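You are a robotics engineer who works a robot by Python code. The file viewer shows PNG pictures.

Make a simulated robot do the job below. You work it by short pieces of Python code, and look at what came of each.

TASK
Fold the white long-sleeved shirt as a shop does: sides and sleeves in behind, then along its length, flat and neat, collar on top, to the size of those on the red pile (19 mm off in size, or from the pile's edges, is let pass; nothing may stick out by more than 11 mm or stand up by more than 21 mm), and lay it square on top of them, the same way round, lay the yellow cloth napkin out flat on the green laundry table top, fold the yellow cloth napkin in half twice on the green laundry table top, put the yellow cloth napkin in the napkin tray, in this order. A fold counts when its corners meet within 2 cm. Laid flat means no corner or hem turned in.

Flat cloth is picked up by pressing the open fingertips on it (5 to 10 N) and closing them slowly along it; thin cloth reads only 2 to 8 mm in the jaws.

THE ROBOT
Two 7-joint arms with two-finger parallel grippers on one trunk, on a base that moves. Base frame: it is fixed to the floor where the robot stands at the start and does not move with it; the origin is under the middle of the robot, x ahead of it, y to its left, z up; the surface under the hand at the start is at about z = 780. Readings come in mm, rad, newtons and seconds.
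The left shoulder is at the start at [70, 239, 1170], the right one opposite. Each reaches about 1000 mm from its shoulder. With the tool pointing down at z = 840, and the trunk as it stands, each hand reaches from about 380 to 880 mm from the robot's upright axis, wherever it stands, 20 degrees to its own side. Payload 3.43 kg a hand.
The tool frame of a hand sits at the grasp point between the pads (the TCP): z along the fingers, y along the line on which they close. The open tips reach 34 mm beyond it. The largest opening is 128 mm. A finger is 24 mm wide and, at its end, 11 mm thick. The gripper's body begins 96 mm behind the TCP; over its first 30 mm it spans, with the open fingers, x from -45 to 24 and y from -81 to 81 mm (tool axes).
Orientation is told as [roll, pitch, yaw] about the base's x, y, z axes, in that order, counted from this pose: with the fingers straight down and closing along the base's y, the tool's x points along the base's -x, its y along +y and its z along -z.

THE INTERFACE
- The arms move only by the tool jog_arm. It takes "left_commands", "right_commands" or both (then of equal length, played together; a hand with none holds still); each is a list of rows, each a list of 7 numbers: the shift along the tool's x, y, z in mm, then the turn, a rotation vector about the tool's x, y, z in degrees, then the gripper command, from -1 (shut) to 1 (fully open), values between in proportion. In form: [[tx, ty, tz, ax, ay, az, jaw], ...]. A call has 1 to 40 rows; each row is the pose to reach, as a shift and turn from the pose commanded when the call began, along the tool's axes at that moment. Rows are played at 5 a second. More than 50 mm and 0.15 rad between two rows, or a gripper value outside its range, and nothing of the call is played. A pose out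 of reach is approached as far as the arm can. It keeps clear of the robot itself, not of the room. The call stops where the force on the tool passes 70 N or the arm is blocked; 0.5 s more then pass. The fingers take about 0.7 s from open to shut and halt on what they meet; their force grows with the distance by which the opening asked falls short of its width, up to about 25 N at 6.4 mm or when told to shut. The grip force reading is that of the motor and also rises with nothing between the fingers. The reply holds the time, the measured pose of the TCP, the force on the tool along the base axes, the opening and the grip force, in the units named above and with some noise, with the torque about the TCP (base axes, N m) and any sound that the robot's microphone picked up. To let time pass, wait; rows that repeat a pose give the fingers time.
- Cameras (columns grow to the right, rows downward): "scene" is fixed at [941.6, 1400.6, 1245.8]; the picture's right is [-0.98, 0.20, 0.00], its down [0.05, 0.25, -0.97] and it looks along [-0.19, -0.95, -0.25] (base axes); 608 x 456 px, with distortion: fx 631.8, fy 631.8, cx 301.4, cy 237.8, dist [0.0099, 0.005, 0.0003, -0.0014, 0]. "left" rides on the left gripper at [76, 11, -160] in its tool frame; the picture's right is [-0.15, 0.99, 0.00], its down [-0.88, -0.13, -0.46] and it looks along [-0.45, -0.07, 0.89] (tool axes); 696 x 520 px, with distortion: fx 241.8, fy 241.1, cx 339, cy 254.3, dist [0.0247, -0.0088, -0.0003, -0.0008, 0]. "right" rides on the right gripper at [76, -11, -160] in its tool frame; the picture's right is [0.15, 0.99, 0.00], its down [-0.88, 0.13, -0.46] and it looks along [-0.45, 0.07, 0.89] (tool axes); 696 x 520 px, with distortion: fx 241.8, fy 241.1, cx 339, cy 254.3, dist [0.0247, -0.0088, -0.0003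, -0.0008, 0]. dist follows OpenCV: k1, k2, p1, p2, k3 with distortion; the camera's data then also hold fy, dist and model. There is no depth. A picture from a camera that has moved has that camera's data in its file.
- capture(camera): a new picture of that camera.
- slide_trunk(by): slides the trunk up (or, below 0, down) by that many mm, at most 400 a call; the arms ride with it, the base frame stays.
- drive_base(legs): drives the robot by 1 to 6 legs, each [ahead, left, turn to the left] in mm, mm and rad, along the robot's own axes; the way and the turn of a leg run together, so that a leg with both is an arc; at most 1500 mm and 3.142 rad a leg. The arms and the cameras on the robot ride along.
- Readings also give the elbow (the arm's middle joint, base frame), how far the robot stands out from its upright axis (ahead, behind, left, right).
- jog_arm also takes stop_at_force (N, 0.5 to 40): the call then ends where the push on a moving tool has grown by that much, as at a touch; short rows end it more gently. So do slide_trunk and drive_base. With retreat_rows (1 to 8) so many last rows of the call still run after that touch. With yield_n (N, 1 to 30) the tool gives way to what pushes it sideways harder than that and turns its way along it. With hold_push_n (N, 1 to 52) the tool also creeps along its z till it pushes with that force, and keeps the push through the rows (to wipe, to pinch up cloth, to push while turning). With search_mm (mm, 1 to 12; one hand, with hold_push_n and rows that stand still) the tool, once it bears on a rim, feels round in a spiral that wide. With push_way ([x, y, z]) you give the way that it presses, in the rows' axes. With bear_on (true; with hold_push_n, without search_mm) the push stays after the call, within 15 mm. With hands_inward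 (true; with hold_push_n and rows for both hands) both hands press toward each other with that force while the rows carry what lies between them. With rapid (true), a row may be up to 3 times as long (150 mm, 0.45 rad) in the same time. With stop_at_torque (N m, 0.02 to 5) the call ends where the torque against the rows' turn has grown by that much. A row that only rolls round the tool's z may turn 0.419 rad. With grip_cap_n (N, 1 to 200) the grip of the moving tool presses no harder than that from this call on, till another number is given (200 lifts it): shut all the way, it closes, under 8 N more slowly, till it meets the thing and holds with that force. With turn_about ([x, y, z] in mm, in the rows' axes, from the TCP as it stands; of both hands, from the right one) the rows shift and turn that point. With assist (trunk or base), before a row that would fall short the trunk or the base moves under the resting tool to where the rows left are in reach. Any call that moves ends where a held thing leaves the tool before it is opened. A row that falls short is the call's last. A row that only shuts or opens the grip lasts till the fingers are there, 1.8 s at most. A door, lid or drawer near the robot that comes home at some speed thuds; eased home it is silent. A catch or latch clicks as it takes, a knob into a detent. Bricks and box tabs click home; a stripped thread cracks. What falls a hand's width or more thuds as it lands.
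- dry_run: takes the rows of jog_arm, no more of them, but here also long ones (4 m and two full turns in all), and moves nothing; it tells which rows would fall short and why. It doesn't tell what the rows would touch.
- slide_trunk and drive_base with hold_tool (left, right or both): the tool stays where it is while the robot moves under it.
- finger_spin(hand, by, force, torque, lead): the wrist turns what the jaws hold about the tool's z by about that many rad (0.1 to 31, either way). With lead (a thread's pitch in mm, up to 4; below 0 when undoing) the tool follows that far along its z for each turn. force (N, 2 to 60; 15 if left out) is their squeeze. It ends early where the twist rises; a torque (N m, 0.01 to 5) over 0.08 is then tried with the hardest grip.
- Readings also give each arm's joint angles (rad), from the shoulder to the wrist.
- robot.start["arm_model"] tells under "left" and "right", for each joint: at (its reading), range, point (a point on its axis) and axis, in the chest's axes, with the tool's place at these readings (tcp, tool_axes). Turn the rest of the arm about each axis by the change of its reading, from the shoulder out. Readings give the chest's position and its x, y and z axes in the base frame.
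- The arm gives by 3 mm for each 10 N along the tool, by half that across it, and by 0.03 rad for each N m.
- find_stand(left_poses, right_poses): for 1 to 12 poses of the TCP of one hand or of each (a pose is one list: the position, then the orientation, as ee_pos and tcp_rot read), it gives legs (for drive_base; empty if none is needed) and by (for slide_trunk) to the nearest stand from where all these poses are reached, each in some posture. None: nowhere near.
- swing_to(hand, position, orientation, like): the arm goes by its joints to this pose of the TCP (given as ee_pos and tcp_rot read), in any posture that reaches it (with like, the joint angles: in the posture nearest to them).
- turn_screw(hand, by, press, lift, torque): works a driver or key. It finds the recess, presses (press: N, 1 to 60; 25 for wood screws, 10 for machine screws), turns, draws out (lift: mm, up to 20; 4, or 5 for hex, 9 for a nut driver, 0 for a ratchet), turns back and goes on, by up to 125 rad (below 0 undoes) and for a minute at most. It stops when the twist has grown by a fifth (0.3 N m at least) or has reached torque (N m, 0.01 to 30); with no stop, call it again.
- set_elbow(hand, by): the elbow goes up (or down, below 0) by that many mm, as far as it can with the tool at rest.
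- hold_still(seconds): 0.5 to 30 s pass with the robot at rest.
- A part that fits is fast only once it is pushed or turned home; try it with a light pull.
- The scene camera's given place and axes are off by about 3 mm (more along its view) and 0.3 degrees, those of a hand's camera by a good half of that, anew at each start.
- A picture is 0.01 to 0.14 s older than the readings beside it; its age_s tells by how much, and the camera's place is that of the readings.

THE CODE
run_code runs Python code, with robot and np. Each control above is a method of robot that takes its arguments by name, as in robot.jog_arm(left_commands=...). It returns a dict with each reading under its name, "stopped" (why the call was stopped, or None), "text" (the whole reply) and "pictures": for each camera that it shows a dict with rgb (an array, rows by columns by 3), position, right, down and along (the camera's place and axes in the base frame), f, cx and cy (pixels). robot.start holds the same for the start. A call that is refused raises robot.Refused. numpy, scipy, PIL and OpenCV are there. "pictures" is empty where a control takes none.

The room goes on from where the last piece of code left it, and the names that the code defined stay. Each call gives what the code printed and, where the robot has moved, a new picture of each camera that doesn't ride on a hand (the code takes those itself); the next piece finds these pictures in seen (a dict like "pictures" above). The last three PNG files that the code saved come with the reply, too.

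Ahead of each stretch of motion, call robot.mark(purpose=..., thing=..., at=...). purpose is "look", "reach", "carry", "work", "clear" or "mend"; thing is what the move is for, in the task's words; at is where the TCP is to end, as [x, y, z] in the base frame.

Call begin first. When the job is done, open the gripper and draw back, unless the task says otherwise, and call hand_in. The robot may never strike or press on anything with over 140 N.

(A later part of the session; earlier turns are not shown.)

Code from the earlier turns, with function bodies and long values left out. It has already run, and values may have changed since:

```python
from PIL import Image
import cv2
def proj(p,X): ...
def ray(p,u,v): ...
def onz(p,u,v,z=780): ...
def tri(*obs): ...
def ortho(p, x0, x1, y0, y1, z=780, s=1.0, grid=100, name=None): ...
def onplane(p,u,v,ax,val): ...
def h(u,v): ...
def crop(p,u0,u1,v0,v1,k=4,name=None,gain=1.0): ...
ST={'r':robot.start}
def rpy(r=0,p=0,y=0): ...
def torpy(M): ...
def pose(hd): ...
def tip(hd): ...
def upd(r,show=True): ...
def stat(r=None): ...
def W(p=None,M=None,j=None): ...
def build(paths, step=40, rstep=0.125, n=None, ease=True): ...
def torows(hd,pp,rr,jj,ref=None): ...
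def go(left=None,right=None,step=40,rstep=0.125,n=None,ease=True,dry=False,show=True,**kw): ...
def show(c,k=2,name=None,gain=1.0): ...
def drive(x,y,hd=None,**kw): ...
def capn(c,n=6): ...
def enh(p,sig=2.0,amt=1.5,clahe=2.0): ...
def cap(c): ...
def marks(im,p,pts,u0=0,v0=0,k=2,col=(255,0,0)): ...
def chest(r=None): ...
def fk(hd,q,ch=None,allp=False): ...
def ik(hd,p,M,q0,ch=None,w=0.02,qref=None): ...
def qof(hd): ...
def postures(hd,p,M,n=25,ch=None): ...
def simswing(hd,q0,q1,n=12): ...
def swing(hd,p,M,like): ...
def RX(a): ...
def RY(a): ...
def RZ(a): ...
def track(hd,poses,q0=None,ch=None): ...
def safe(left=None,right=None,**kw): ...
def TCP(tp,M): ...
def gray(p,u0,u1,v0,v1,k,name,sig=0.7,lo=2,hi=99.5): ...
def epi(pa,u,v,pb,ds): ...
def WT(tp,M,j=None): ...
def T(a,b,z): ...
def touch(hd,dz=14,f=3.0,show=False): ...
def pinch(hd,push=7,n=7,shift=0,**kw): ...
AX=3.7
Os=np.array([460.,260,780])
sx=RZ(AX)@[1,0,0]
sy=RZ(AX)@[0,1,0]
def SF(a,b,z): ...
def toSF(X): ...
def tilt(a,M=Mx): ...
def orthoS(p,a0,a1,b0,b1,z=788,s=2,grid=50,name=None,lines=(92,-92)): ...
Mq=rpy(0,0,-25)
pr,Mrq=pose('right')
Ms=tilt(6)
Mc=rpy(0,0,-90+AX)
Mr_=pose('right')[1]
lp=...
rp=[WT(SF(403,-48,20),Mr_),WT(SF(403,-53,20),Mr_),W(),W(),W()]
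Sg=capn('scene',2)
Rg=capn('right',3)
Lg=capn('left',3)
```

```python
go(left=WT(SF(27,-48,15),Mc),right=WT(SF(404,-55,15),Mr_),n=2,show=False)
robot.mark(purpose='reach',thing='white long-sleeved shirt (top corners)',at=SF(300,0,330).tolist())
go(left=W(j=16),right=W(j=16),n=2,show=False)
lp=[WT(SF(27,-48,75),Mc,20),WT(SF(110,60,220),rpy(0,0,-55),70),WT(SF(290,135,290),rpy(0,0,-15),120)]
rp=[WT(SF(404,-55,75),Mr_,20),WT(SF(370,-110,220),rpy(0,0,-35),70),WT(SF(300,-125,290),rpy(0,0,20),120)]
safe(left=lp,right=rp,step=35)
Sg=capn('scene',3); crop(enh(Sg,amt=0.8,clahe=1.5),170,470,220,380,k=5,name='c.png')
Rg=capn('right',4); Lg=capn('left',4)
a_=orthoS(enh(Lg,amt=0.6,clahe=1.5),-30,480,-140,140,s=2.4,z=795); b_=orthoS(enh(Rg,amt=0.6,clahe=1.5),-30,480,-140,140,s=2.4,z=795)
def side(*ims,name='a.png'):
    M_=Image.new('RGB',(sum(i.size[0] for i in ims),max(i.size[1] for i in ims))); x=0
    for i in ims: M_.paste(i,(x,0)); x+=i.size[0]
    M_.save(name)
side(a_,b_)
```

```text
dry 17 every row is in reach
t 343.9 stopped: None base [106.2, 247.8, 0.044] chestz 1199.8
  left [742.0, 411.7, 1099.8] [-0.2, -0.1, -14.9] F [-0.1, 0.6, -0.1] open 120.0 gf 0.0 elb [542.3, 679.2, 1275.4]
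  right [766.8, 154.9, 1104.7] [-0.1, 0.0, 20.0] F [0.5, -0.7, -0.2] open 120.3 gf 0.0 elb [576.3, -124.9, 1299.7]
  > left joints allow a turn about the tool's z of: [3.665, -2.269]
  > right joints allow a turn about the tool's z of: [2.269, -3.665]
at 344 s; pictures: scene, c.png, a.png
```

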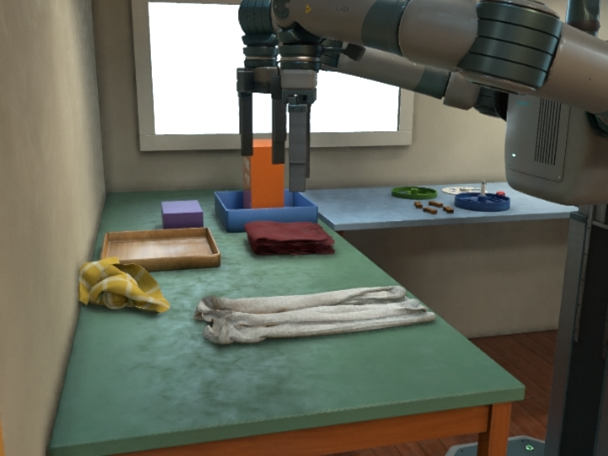

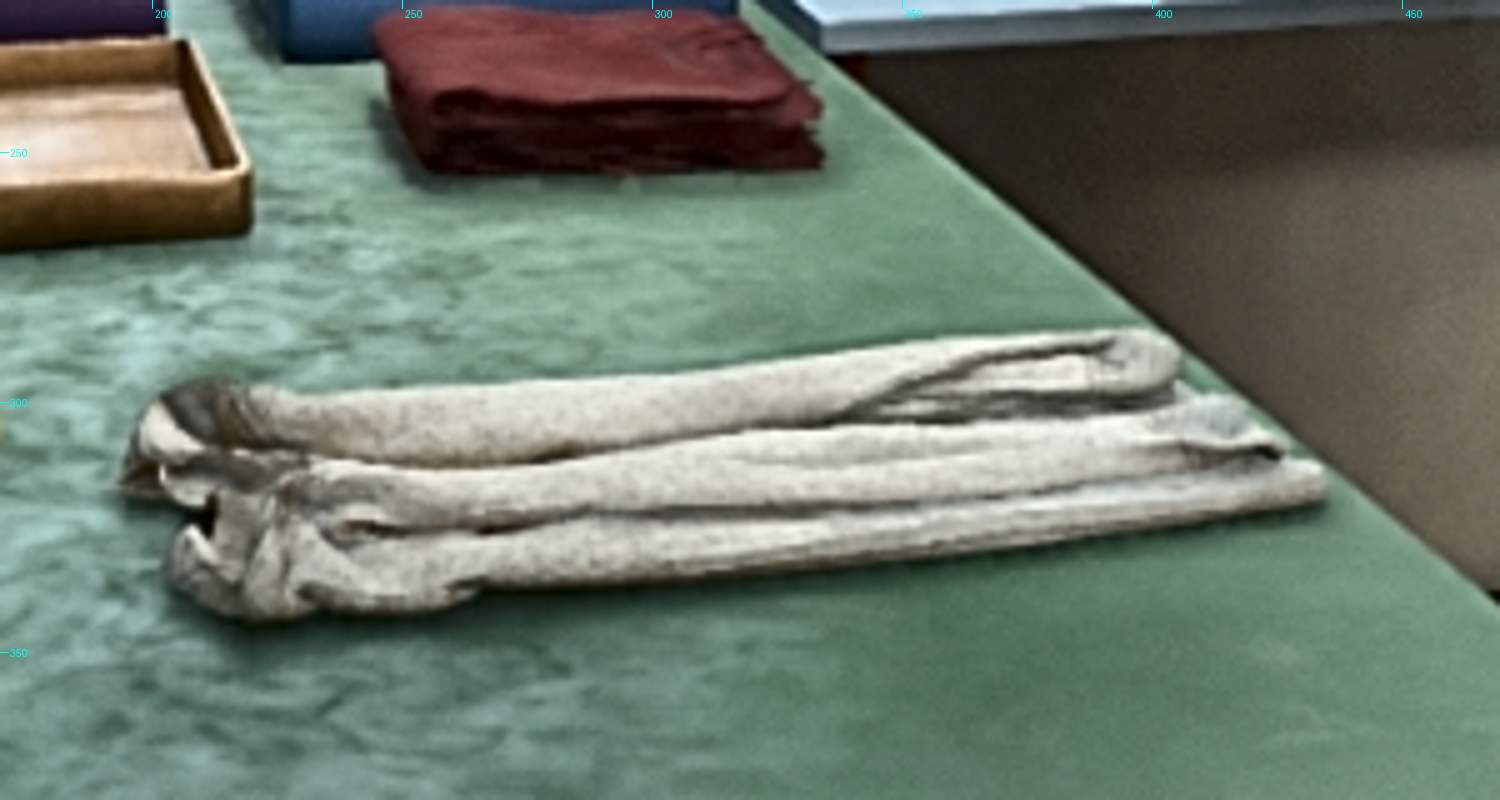

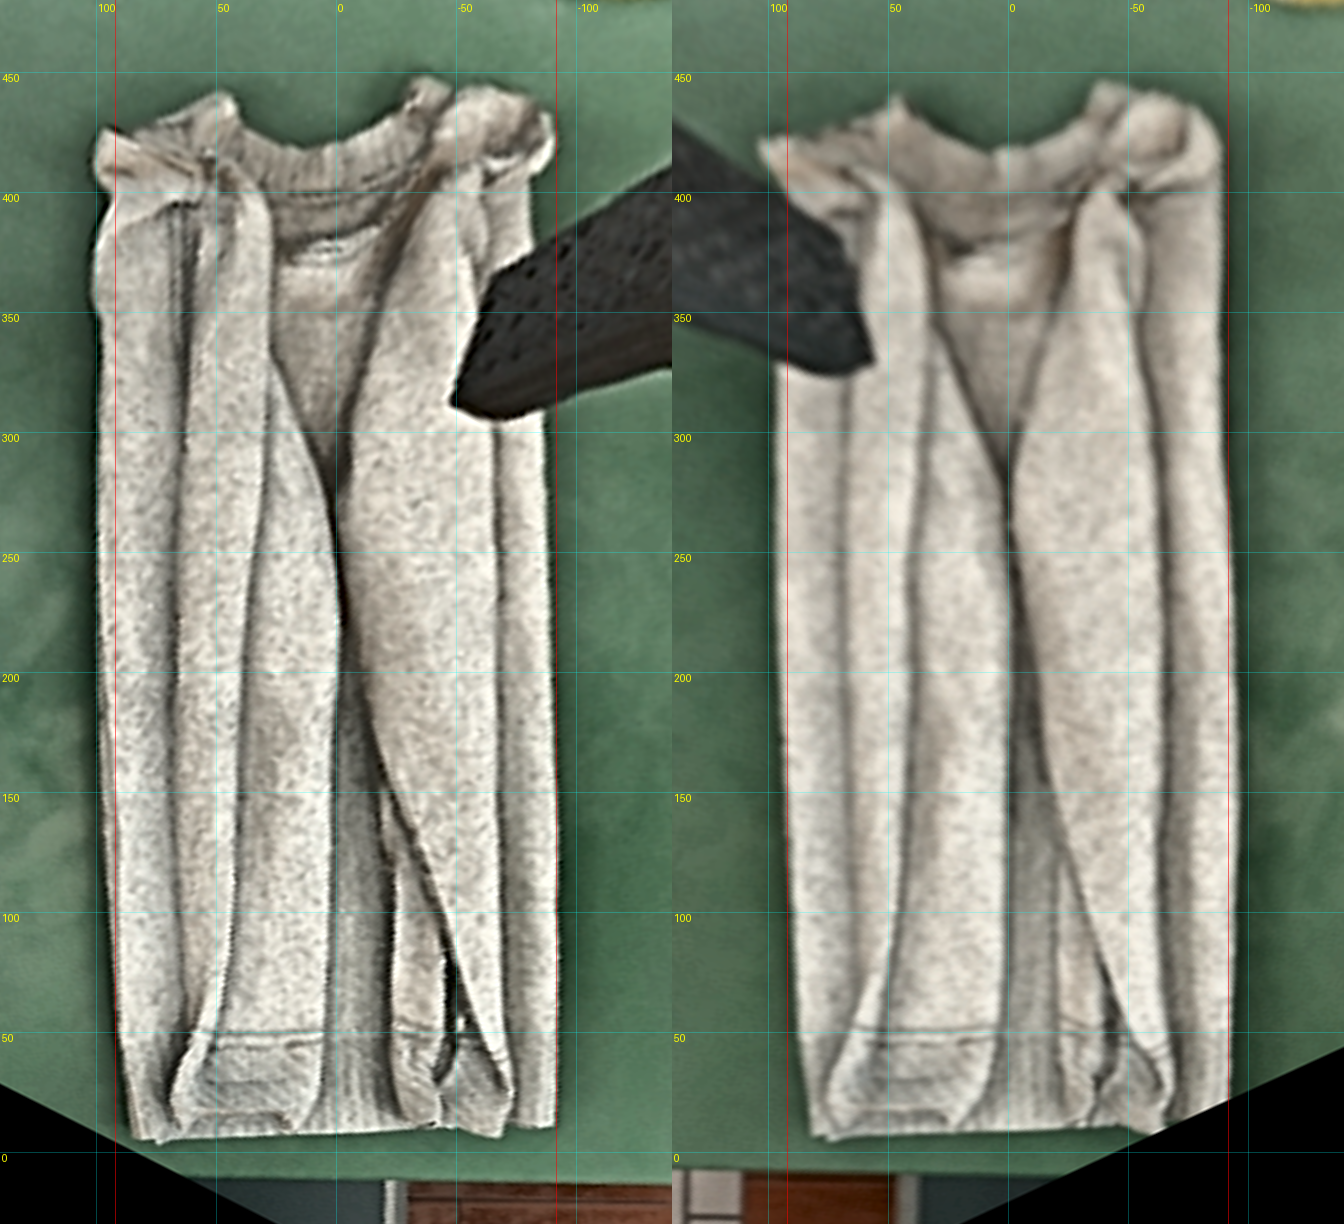

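```python
def sweep(views,O_,e1,e2,a0,a1,b0,b1,zs,s=1.0,win=7):
    As=np.arange(a1,a0,-1/s); Bs=np.arange(b1,b0,-1/s); Bm,Am=np.meshgrid(Bs,As)
    X=O_+Am[...,None]*e1+Bm[...,None]*e2
    gs=[]
    for p in views:
        g=p['rgb'].astype(np.float32).mean(2); g=cv2.GaussianBlur(g,(0,0),0.8); g=np.log(g+8); gs.append(g-cv2.GaussianBlur(g,(0,0),3))
    bl=lambda x:cv2.GaussianBlur(x,(0,0),win*s)
    C=[]
    for z in zs:
        X[...,2]=z; ws=[]
        for p,g in zip(views,gs):
            uv=proj(p,X).astype(np.float32); w=cv2.remap(g,uv[...,0],uv[...,1],cv2.INTER_LINEAR); ws.append(w/np.sqrt(cv2.GaussianBlur(w*w,(0,0),4*s)+1e-5))
        c=0;n=0
        for i in range(len(ws)):
            for j in range(i): c=c+bl(ws[i]*ws[j])/np.sqrt(bl(ws[i]**2)*bl(ws[j]**2)+1e-9); n+=1
        C.append(c/n)
    C=np.array(C); return np.array(zs)[C.argmax(0)],C.max(0),As,Bs
def hprint(H,Q,As,Bs,da=25,db=15,z0=780,thr=0.25):
    bi=[i for i,b in enumerate(Bs) if abs(b/db-round(b/db))<1e-6]
    print('     '+''.join('%5d'%Bs[i] for i in bi))
    for k,a in enumerate(As):
        if abs(a/da-round(a/da))<1e-6: print('%5d'%a+''.join('%5d'%(H[k,i]-z0) if Q[k,i]>thr else '    .' for i in bi))
H,Q,As,Bs=sweep([Lg,Rg],Os,sx,sy,-20,470,-140,140,np.arange(770,840,1.0))
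hprint(H,Q,As,Bs)
```

```text
135  120  105   90   75   60   45   30   15    0  -15  -30  -45  -60  -75  -90 -105 -120 -135
  450   26   59   10   11   -6    4   15   19   14    2    4    8   11   50   46   23   47    0  -10
  425   31   28   22   24   -7  -10   12   10   11    8    0    9   13   13   26   23   19   59   54
  400   59    .   14   12    8   36    2   -5   -4    6   19   23   29   31    5    3    2    0   -1
  375   46   -5    5    9   38   34   35   28   17   12   18   22   30   54   50    4   59    .   42
  350  -10    .   28   58   59   21   22   22   18    8   11   -3   29   26   59    .    .    .   35
  325   -3   43   15   14    .   18   21   11   12   13   15   51   13   13    .    9    .    .    .
  300   -2   22   13   13   20   20   25   23   13   15   16   27   14   22   52   12   11    0    0
  275   -3   34   12   12   19   19   26   24   18   16   18   27   26   20   52   10   10    3    1
  250   -1   56   12   12   18   19   25   24   20   16   13   29   27   20   51    9    8    4    3
  225    3   13   12   12   17   17   21   21   20   15   14   30   28   18   50    8    8    2    1
  200   -1   47   11   11   15   15   18   18   20   16   17   51   30   19   51    8    7   50    2
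  175   -2    3   11   11   14   14   17   18   22   13   18   26   29   19   52    8    7    2    2
  150   -1    0   10   10   13   13   18   19   19   13   15   27   28   21   55   10    9    4    3
  125    6    6   10    9   12   51   18   19   17   13   10   29   29   24   56   11   10    4    3
  100   59   17   12   10   12   13   20   18   16   12   41    2   30   24   55   12   11    3    0
   75    2    4   13   11   12   22   21   16   14   12   17   54   26   23   52   14   13   10    2
   50    3   59   13   11   22   23   19   15   15   13   16   19   22   23   20   14   13    4    2
   25   -1    4   15   12   -8   24   56   57   20   57   16   48   22   23   22   15   14    4    .
    0    .    .    .   11   13   18    8   13   15   13   14   11    5   16    .    .    .    .    .
at 344 s; pictures: none, as the robot has not moved
```

```python
robot.mark(purpose='mend',thing='white long-sleeved shirt (lay the right sleeve flat)',at=SF(20,-55,46).tolist())
Mc=rpy(0,0,90+AX)
safe(left=[WT(SF(250,200,270),rpy(0,0,-40),120),WT(SF(190,240,250),rpy(0,0,-86),120)],right=[WT(SF(140,-90,190),rpy(0,0,60),80),WT(SF(20,-52,70),Mc,34)],step=35)
Rg=capn('right',3)
orthoS(enh(Rg,amt=0.6,clahe=1.5),-30,200,-120,60,z=798,s=5,grid=20,name='a.png')
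Sg=capn('scene',3); crop(enh(Sg,amt=0.8,clahe=1.5),330,450,255,335,k=10,name='c.png')
```

```text
dry 14 every row is in reach
t 348.3 stopped: None base [106.2, 247.8, 0.044] chestz 1199.5
  left [633.9, 512.2, 1067.1] [-0.2, 0.3, -86.0] F [-0.8, 0.8, 0.5] open 120.0 gf 0.0 elb [463.0, 795.8, 1234.0]
  right [482.1, 210.0, 883.6] [0.0, 0.2, 93.8] F [-0.8, 0.4, -0.4] open 34.1 gf 0.0 elb [592.6, -103.3, 1160.8]
  > left joints allow a turn about the tool's z of: [2.618, -3.316]
  > right joints allow a turn about the tool's z of: [2.793, -3.491]
at 348 s; pictures: scene, a.png, c.png
```

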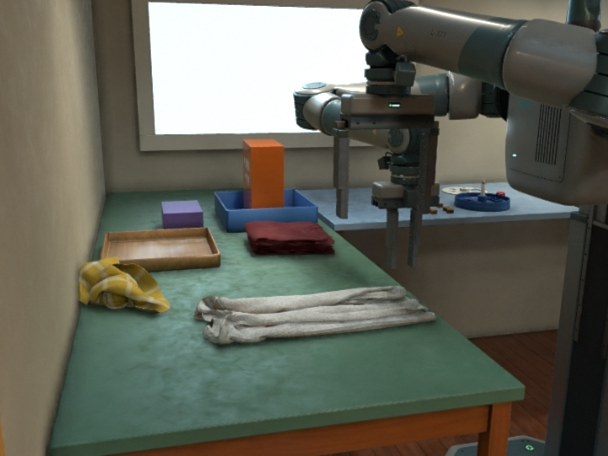

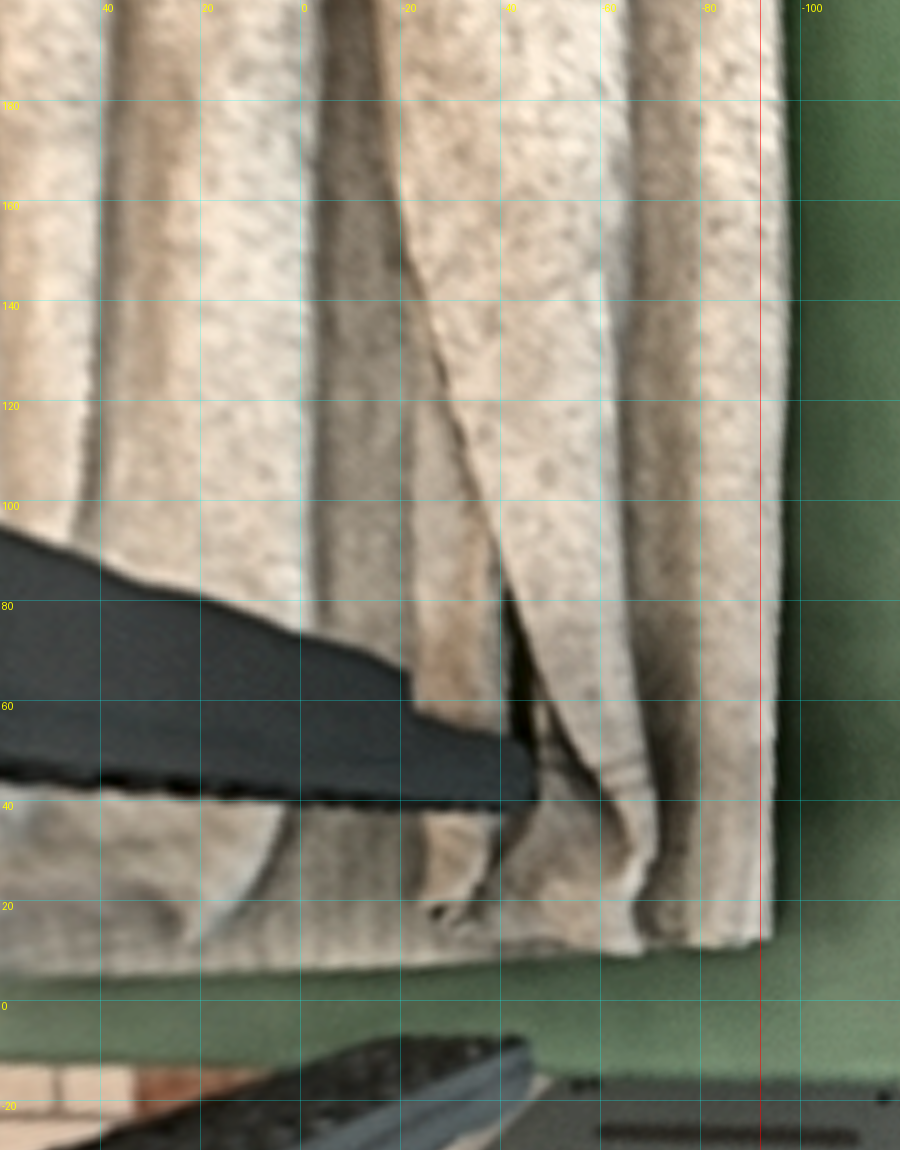

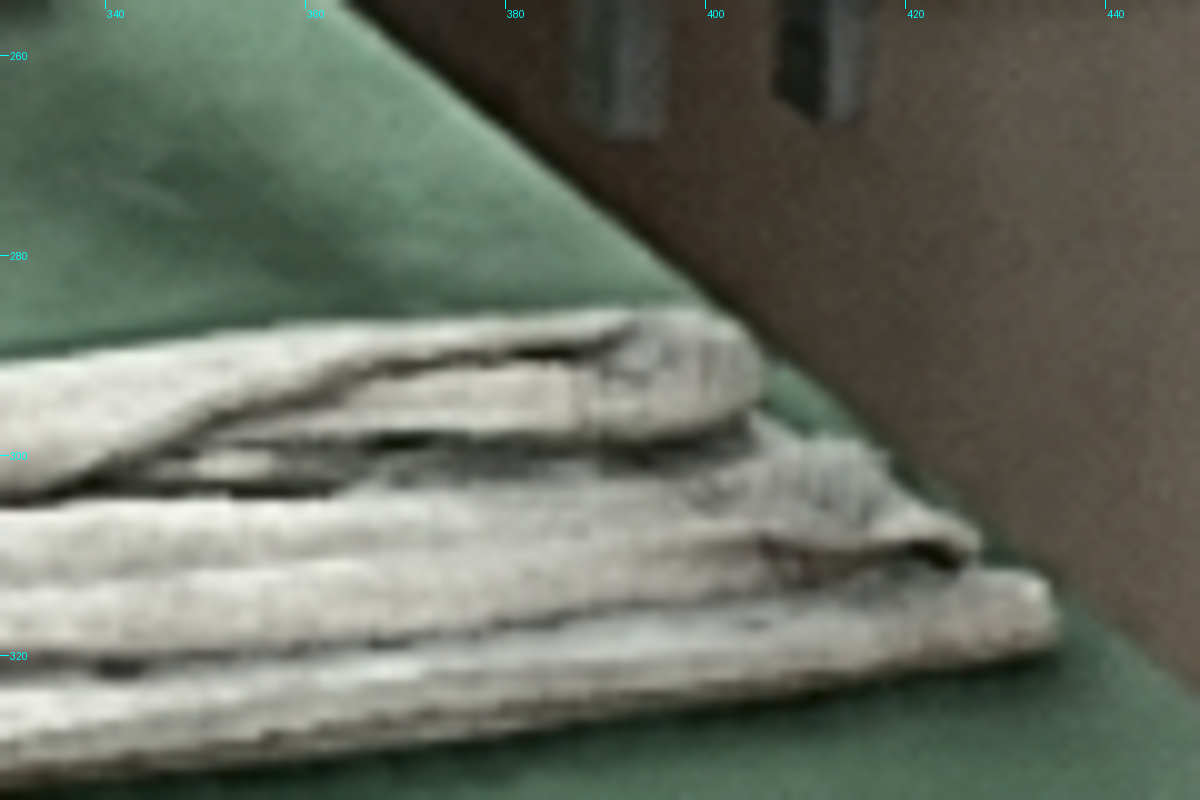

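```python
robot.mark(purpose='mend',thing='white long-sleeved shirt (lay the right sleeve flat)',at=SF(215,-22,54).tolist())
Me=rpy(0,0,AX+6)
safe(right=[WT(SF(110,-40,90),rpy(0,0,55),34),WT(SF(212,-22,75),Me,34)],step=30)
Rh=capn('right',4); Lh=capn('left',4)
a_=orthoS(enh(Rh,amt=0.6,clahe=1.5),100,320,-110,60,z=802,s=4,grid=20); b_=orthoS(enh(Lh,amt=0.6,clahe=1.5),100,320,-110,60,z=802,s=4,grid=20); side(a_,b_)
H,Q,As,Bs=sweep([Rh,Rg],Os,sx,sy,60,230,-110,60,np.arange(775,825,1.0),win=4)
hprint(H,Q,As,Bs,da=20,db=8)
```

```text
dry 13 every row is in reach
t 351.4 stopped: None base [106.2, 247.8, 0.044] chestz 1200.0
  left [633.8, 512.2, 1067.0] [-0.2, 0.3, -86.1] F [-0.4, -0.2, -0.1] open 120.0 gf 0.0 elb [465.0, 798.5, 1237.7]
  right [674.6, 249.8, 890.2] [0.1, 0.6, 9.2] F [-0.3, -0.5, 0.5] open 34.1 gf 0.1 elb [600.8, -81.2, 1157.8]
  > right joints allow a turn about the tool's z of: [1.745, -4.189]
        56   48   40   32   24   16    8    0   -8  -16  -24  -32  -40  -48  -56  -64  -72  -80  -88  -96 -104
  220   20   22   15   16   18   20   26   15    2    2   26   28    .   34   25   15   15   11    1    2    3
  200   18   19   12   12   17   19   19   13    7    8   26   28   28   26   15   15   13   10    2    1    1
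  180   17   17   13   14   17   19   19    9   12   12    4   26   27   26   25   16   15   10    0    0    0
  160   16   14   13   16   18   19    7    7    9   13   16   24   25   26   25   13   12   12   -1    0   -1
  140   15   14   12   13   18   18    7    5    5   10   19   25   26   27   15   13   12   13    2    1   -1
  120   10   14   13   14   16   16    6    5    3   13   15   20   26   28   15   17   14   14    3    3    1
  100   13   14   12   12   14   14    7    4   38   15   15   18   24   27   26   15   11   12    3    3    2
   80   22    .    .   13    .    .    2    3   31   13   12   16   19   20   16   15   13   13    4    3    1
at 351 s; pictures: scene, a.png
```

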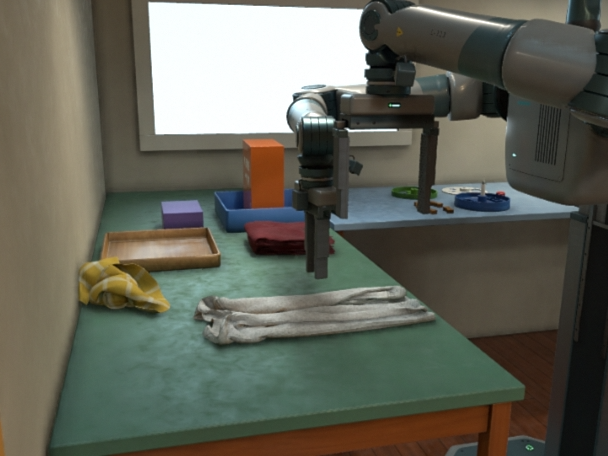

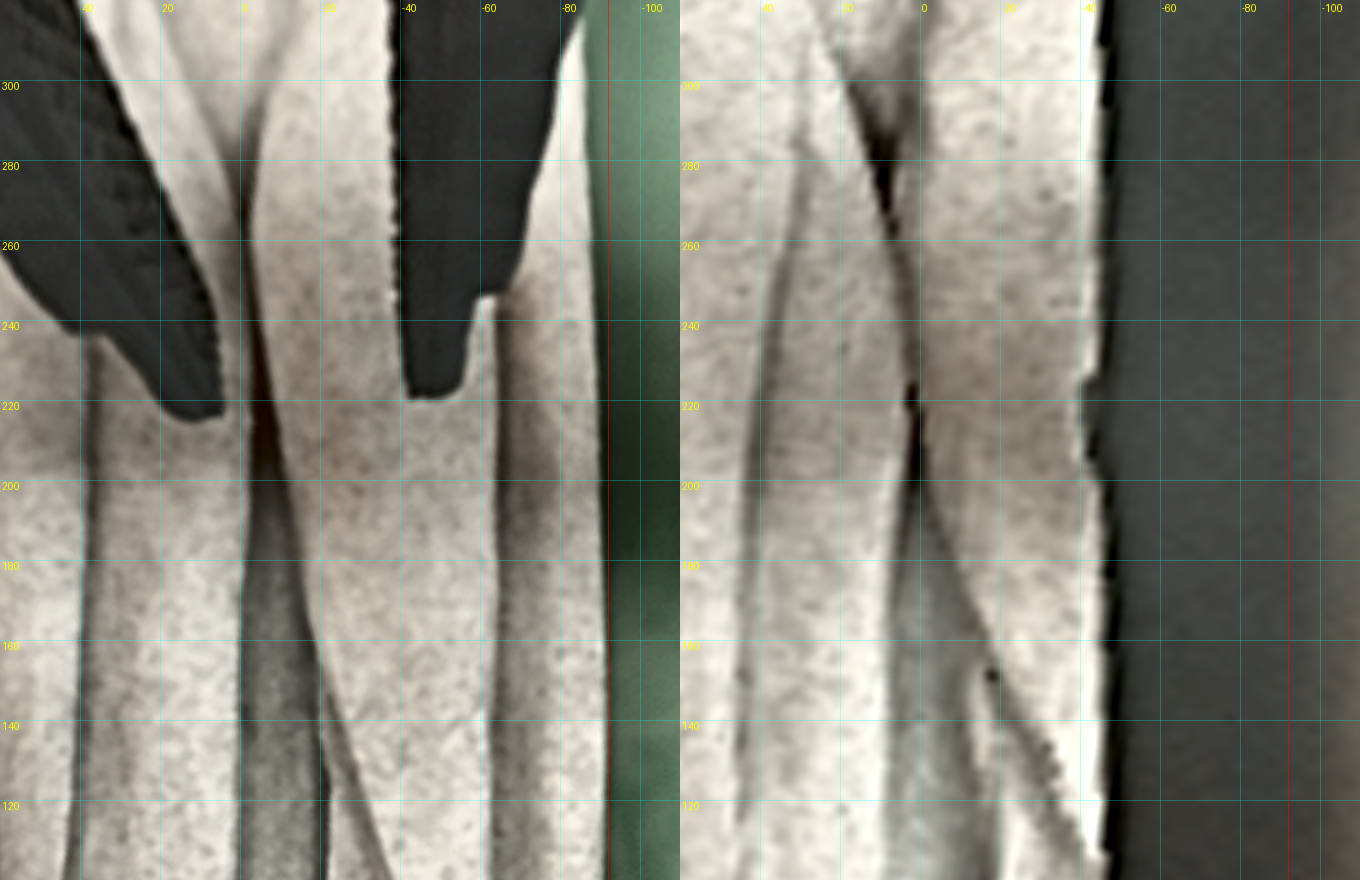

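```python
import inspect
stat()
pl=capn('left',3); pr=capn('right',3); ps=capn('scene',3)
from PIL import Image
Image.fromarray(enh(pl)).save('l.png') if isinstance(enh(pl),np.ndarray) else None
Image.fromarray(enh(pr)).save('r.png') if isinstance(enh(pr),np.ndarray) else None
```

```text
t 351.4 stopped: None base [106.2, 247.8, 0.044] chestz 1200.0
  left [633.8, 512.2, 1067.0] [-0.2, 0.3, -86.1] F [-0.4, -0.2, -0.1] open 120.0 gf 0.0 elb [465.0, 798.5, 1237.7]
  right [674.6, 249.8, 890.2] [0.1, 0.6, 9.2] F [-0.3, -0.5, 0.5] open 34.1 gf 0.1 elb [600.8, -81.2, 1157.8]
  > right joints allow a turn about the tool's z of: [1.745, -4.189]
at 351 s; pictures: none, as the robot has not moved
```

```python
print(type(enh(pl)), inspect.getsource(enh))
crop(pl,0,696,0,520,2,'l.png'); crop(pr,0,696,0,520,2,'r.png'); crop(ps,0,608,0,456,2,'s.png')
```

```text
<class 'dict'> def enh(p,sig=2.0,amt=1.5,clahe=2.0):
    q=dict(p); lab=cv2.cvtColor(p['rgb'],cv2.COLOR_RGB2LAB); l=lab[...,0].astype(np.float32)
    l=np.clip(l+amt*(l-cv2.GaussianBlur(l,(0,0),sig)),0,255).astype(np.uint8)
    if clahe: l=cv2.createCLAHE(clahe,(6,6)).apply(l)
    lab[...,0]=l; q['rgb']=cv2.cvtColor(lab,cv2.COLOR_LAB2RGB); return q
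at 351 s; pictures: l.png, r.png, s.png
```

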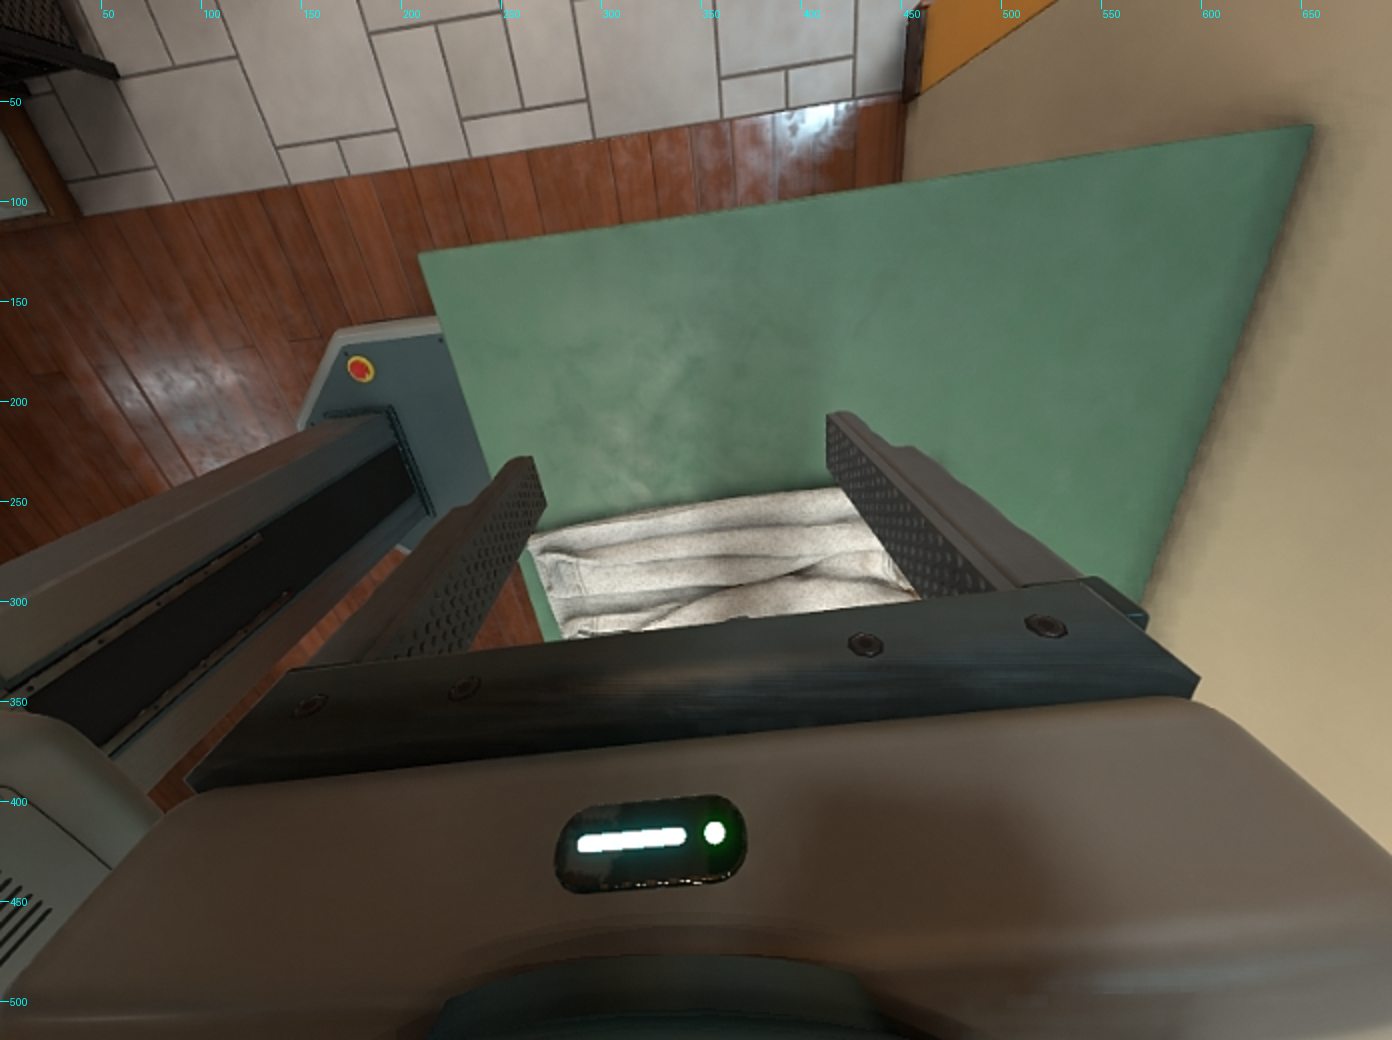

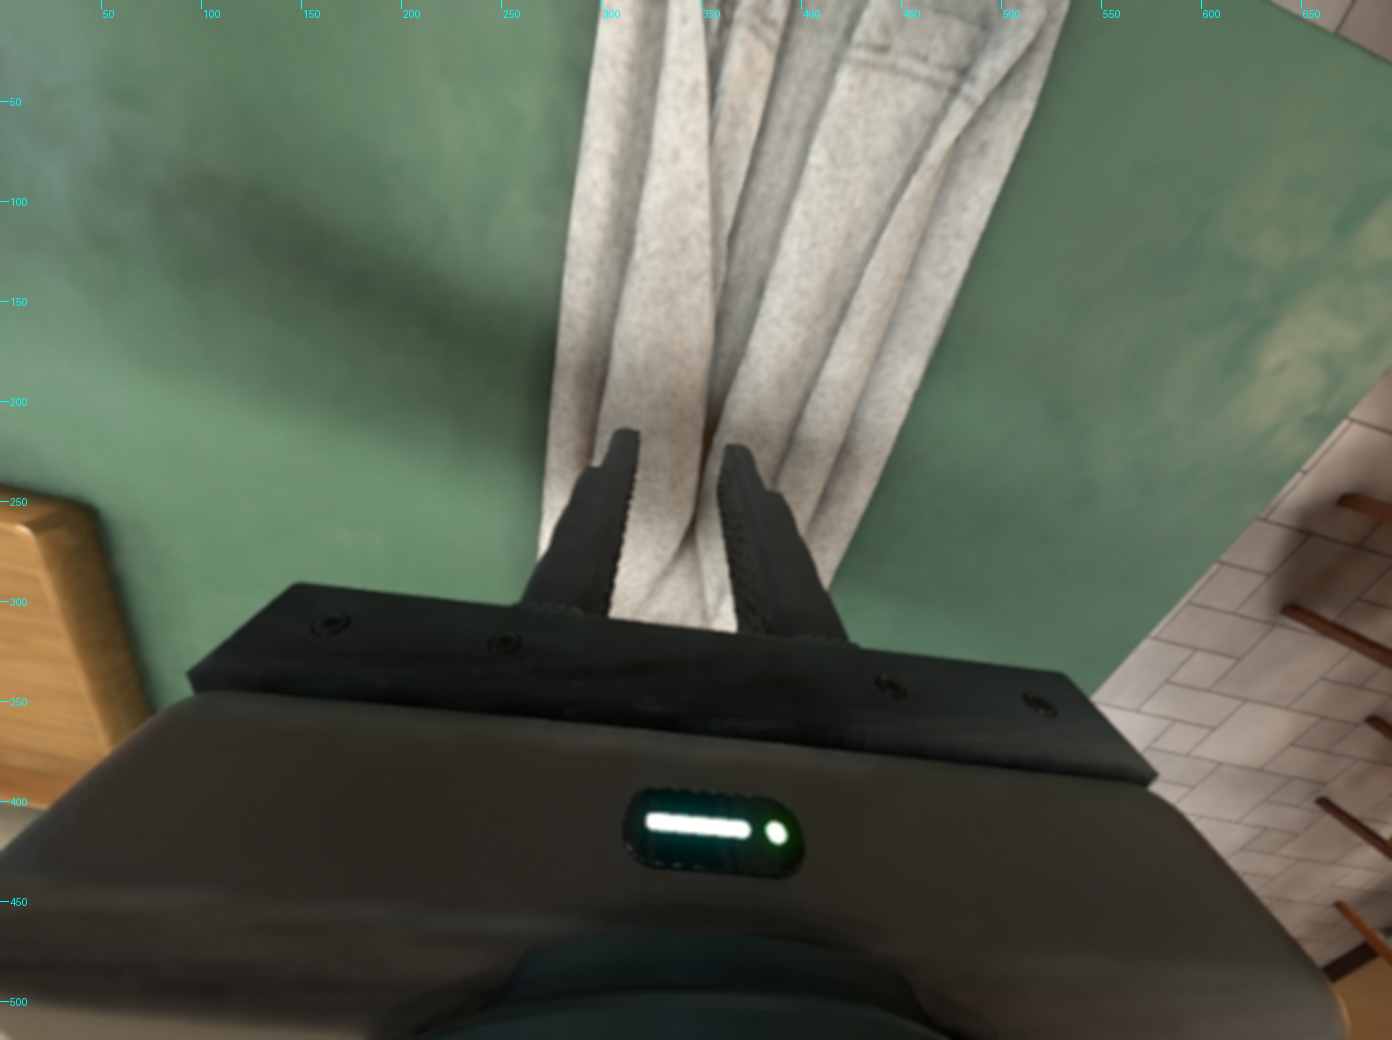

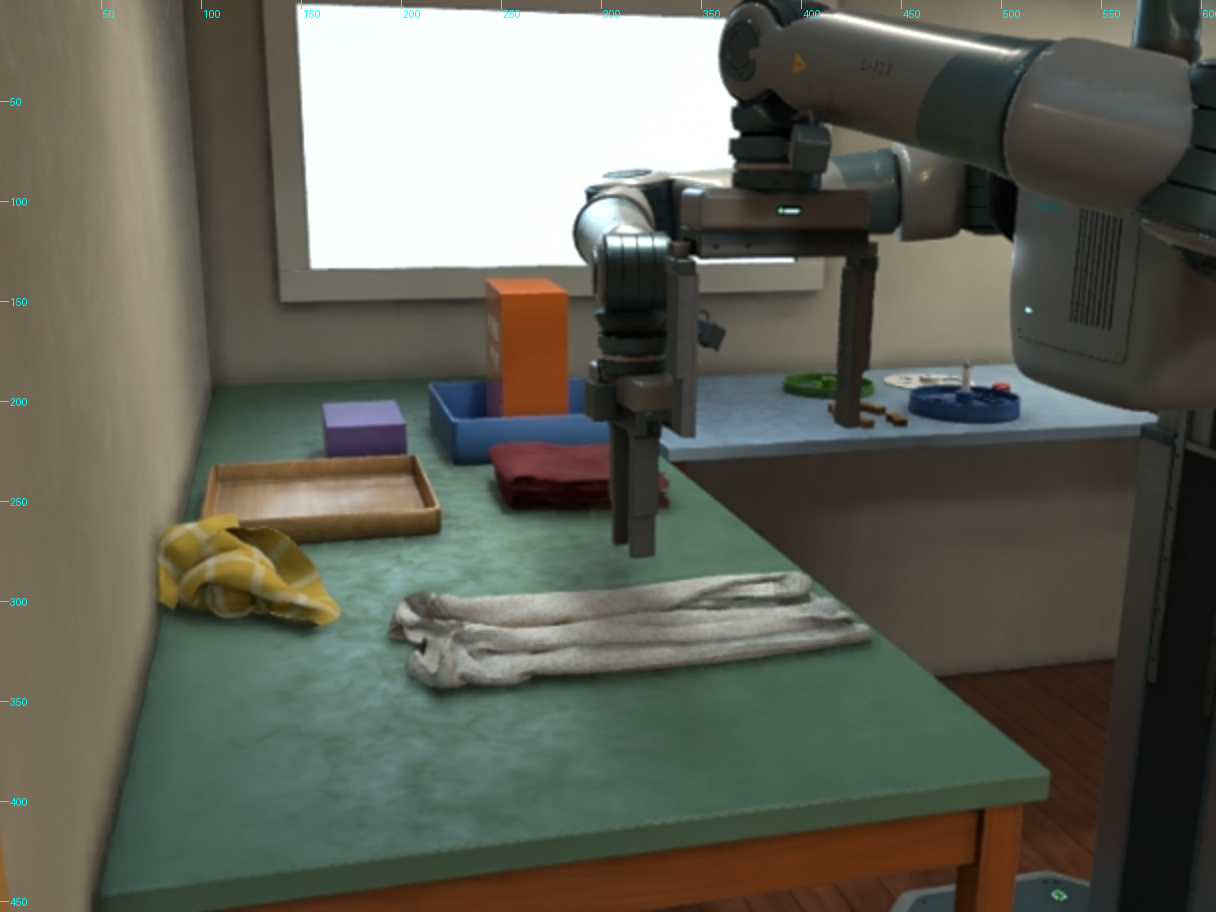

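```python
a=orthoS(enh(pr),-20,330,-130,130,z=805,s=3)
b=orthoS(enh(pl),-20,330,-130,130,z=805,s=3)
side(a,b,name='a.png')
crop(enh(ps),180,450,270,360,5,'s.png')
print(toSF(tip('right')))
```

```text
[213.2 -24.   76.2]
at 351 s; pictures: a.png, s.png
```

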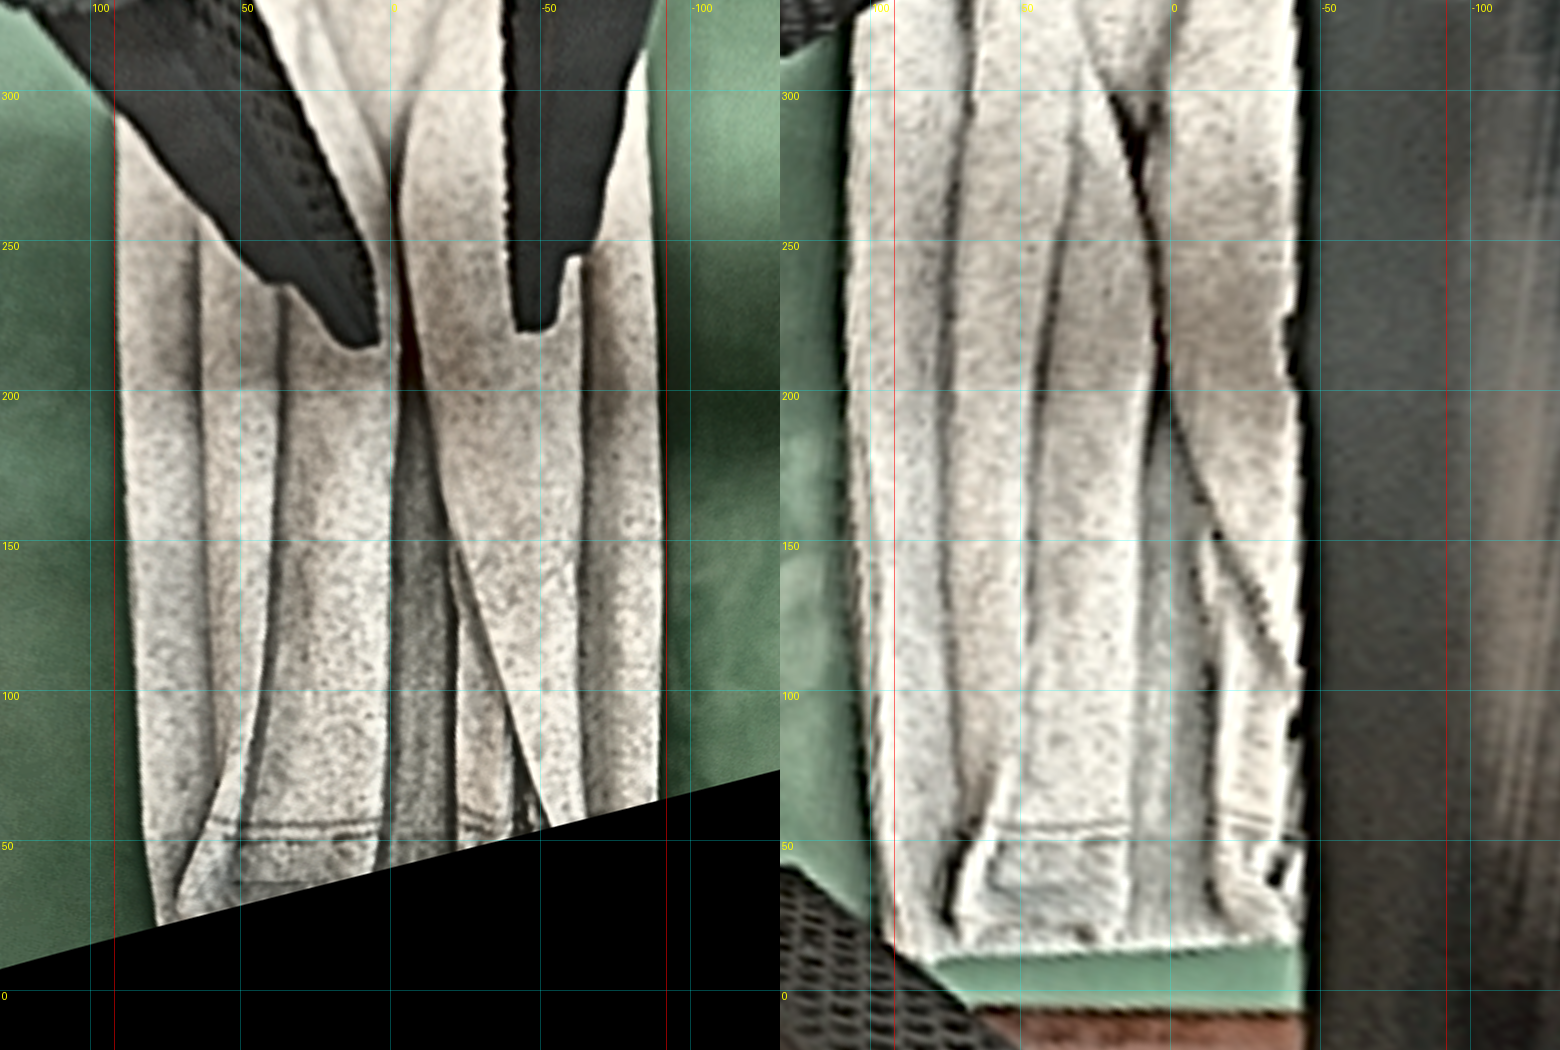

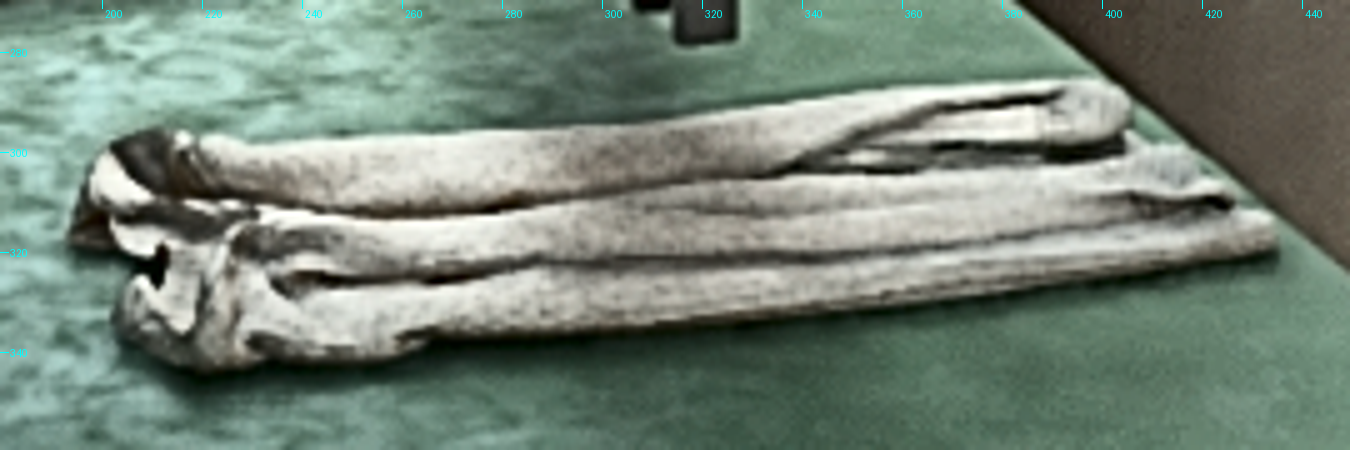

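```python
robot.mark(purpose='mend',thing='white long-sleeved shirt (right sleeve)',at=TCP(SF(212,-18,60),Me).tolist())
r=go(right=WT(SF(211,-22,19),Me,34),step=20)
print(toSF(tip('right')))
p1=capn('right',2); s1=capn('scene',2)
r=go(right=[WT(SF(211,-22,19),Me,0)],n=7,ease=False)
print(toSF(tip('right')))
r=go(right=[WT(SF(211,-18,45),Me,0)],step=15)
p2=capn('right',3); s2=capn('scene',3); l2=capn('left',3)
side(crop(enh(p1),240,460,120,330,4),crop(enh(p2),240,460,120,330,4),name='a.png')
crop(enh(s2),180,450,250,360,5,'s.png'); crop(enh(l2),250,480,220,330,6,'l.png')
```

```text
t 352.6 stopped: None base [106.2, 247.8, 0.044] chestz 1202.1
  left [633.7, 512.2, 1067.1] [-0.2, 0.3, -86.0] F [0.3, -1.2, -0.2] open 120.0 gf 0.1 elb [462.9, 795.4, 1235.4]
  right [671.7, 253.5, 833.7] [0.0, -0.5, 9.7] F [-0.2, -0.1, -0.7] open 34.1 gf 0.2 elb [597.1, -76.1, 1125.9]
  > right joints allow a turn about the tool's z of: [1.745, -4.189]
[211.1 -20.2  19.7]
t 354.4 stopped: None base [106.2, 247.8, 0.044] chestz 1202.1
  left [633.8, 512.2, 1067.0] [-0.2, 0.3, -86.0] F [0.8, -0.3, 0.5] open 120.0 gf 0.1 elb [462.9, 795.4, 1235.4]
  right [674.1, 250.6, 832.2] [0.1, 0.2, 9.7] F [0.4, -0.4, 0.5] open 4.4 gf 24.7 elb [600.7, -78.1, 1125.7]
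  > right joints allow a turn about the tool's z of: [1.745, -4.189]
[212.9 -23.2  18.2]
t 355.4 stopped: None base [106.2, 247.8, 0.044] chestz 1202.0
  left [633.8, 512.2, 1067.0] [-0.2, 0.3, -86.0] F [0.3, -0.3, 0.5] open 120.0 gf 0.0 elb [462.9, 795.4, 1235.4]
  right [669.6, 255.9, 858.9] [-0.1, -0.2, 9.9] F [-0.3, -0.4, 0.5] open 4.4 gf 24.8 elb [600.9, -74.8, 1139.7]
  > right joints allow a turn about the tool's z of: [1.745, -4.189]
at 356 s; pictures: scene, a.png, s.png, l.png
```

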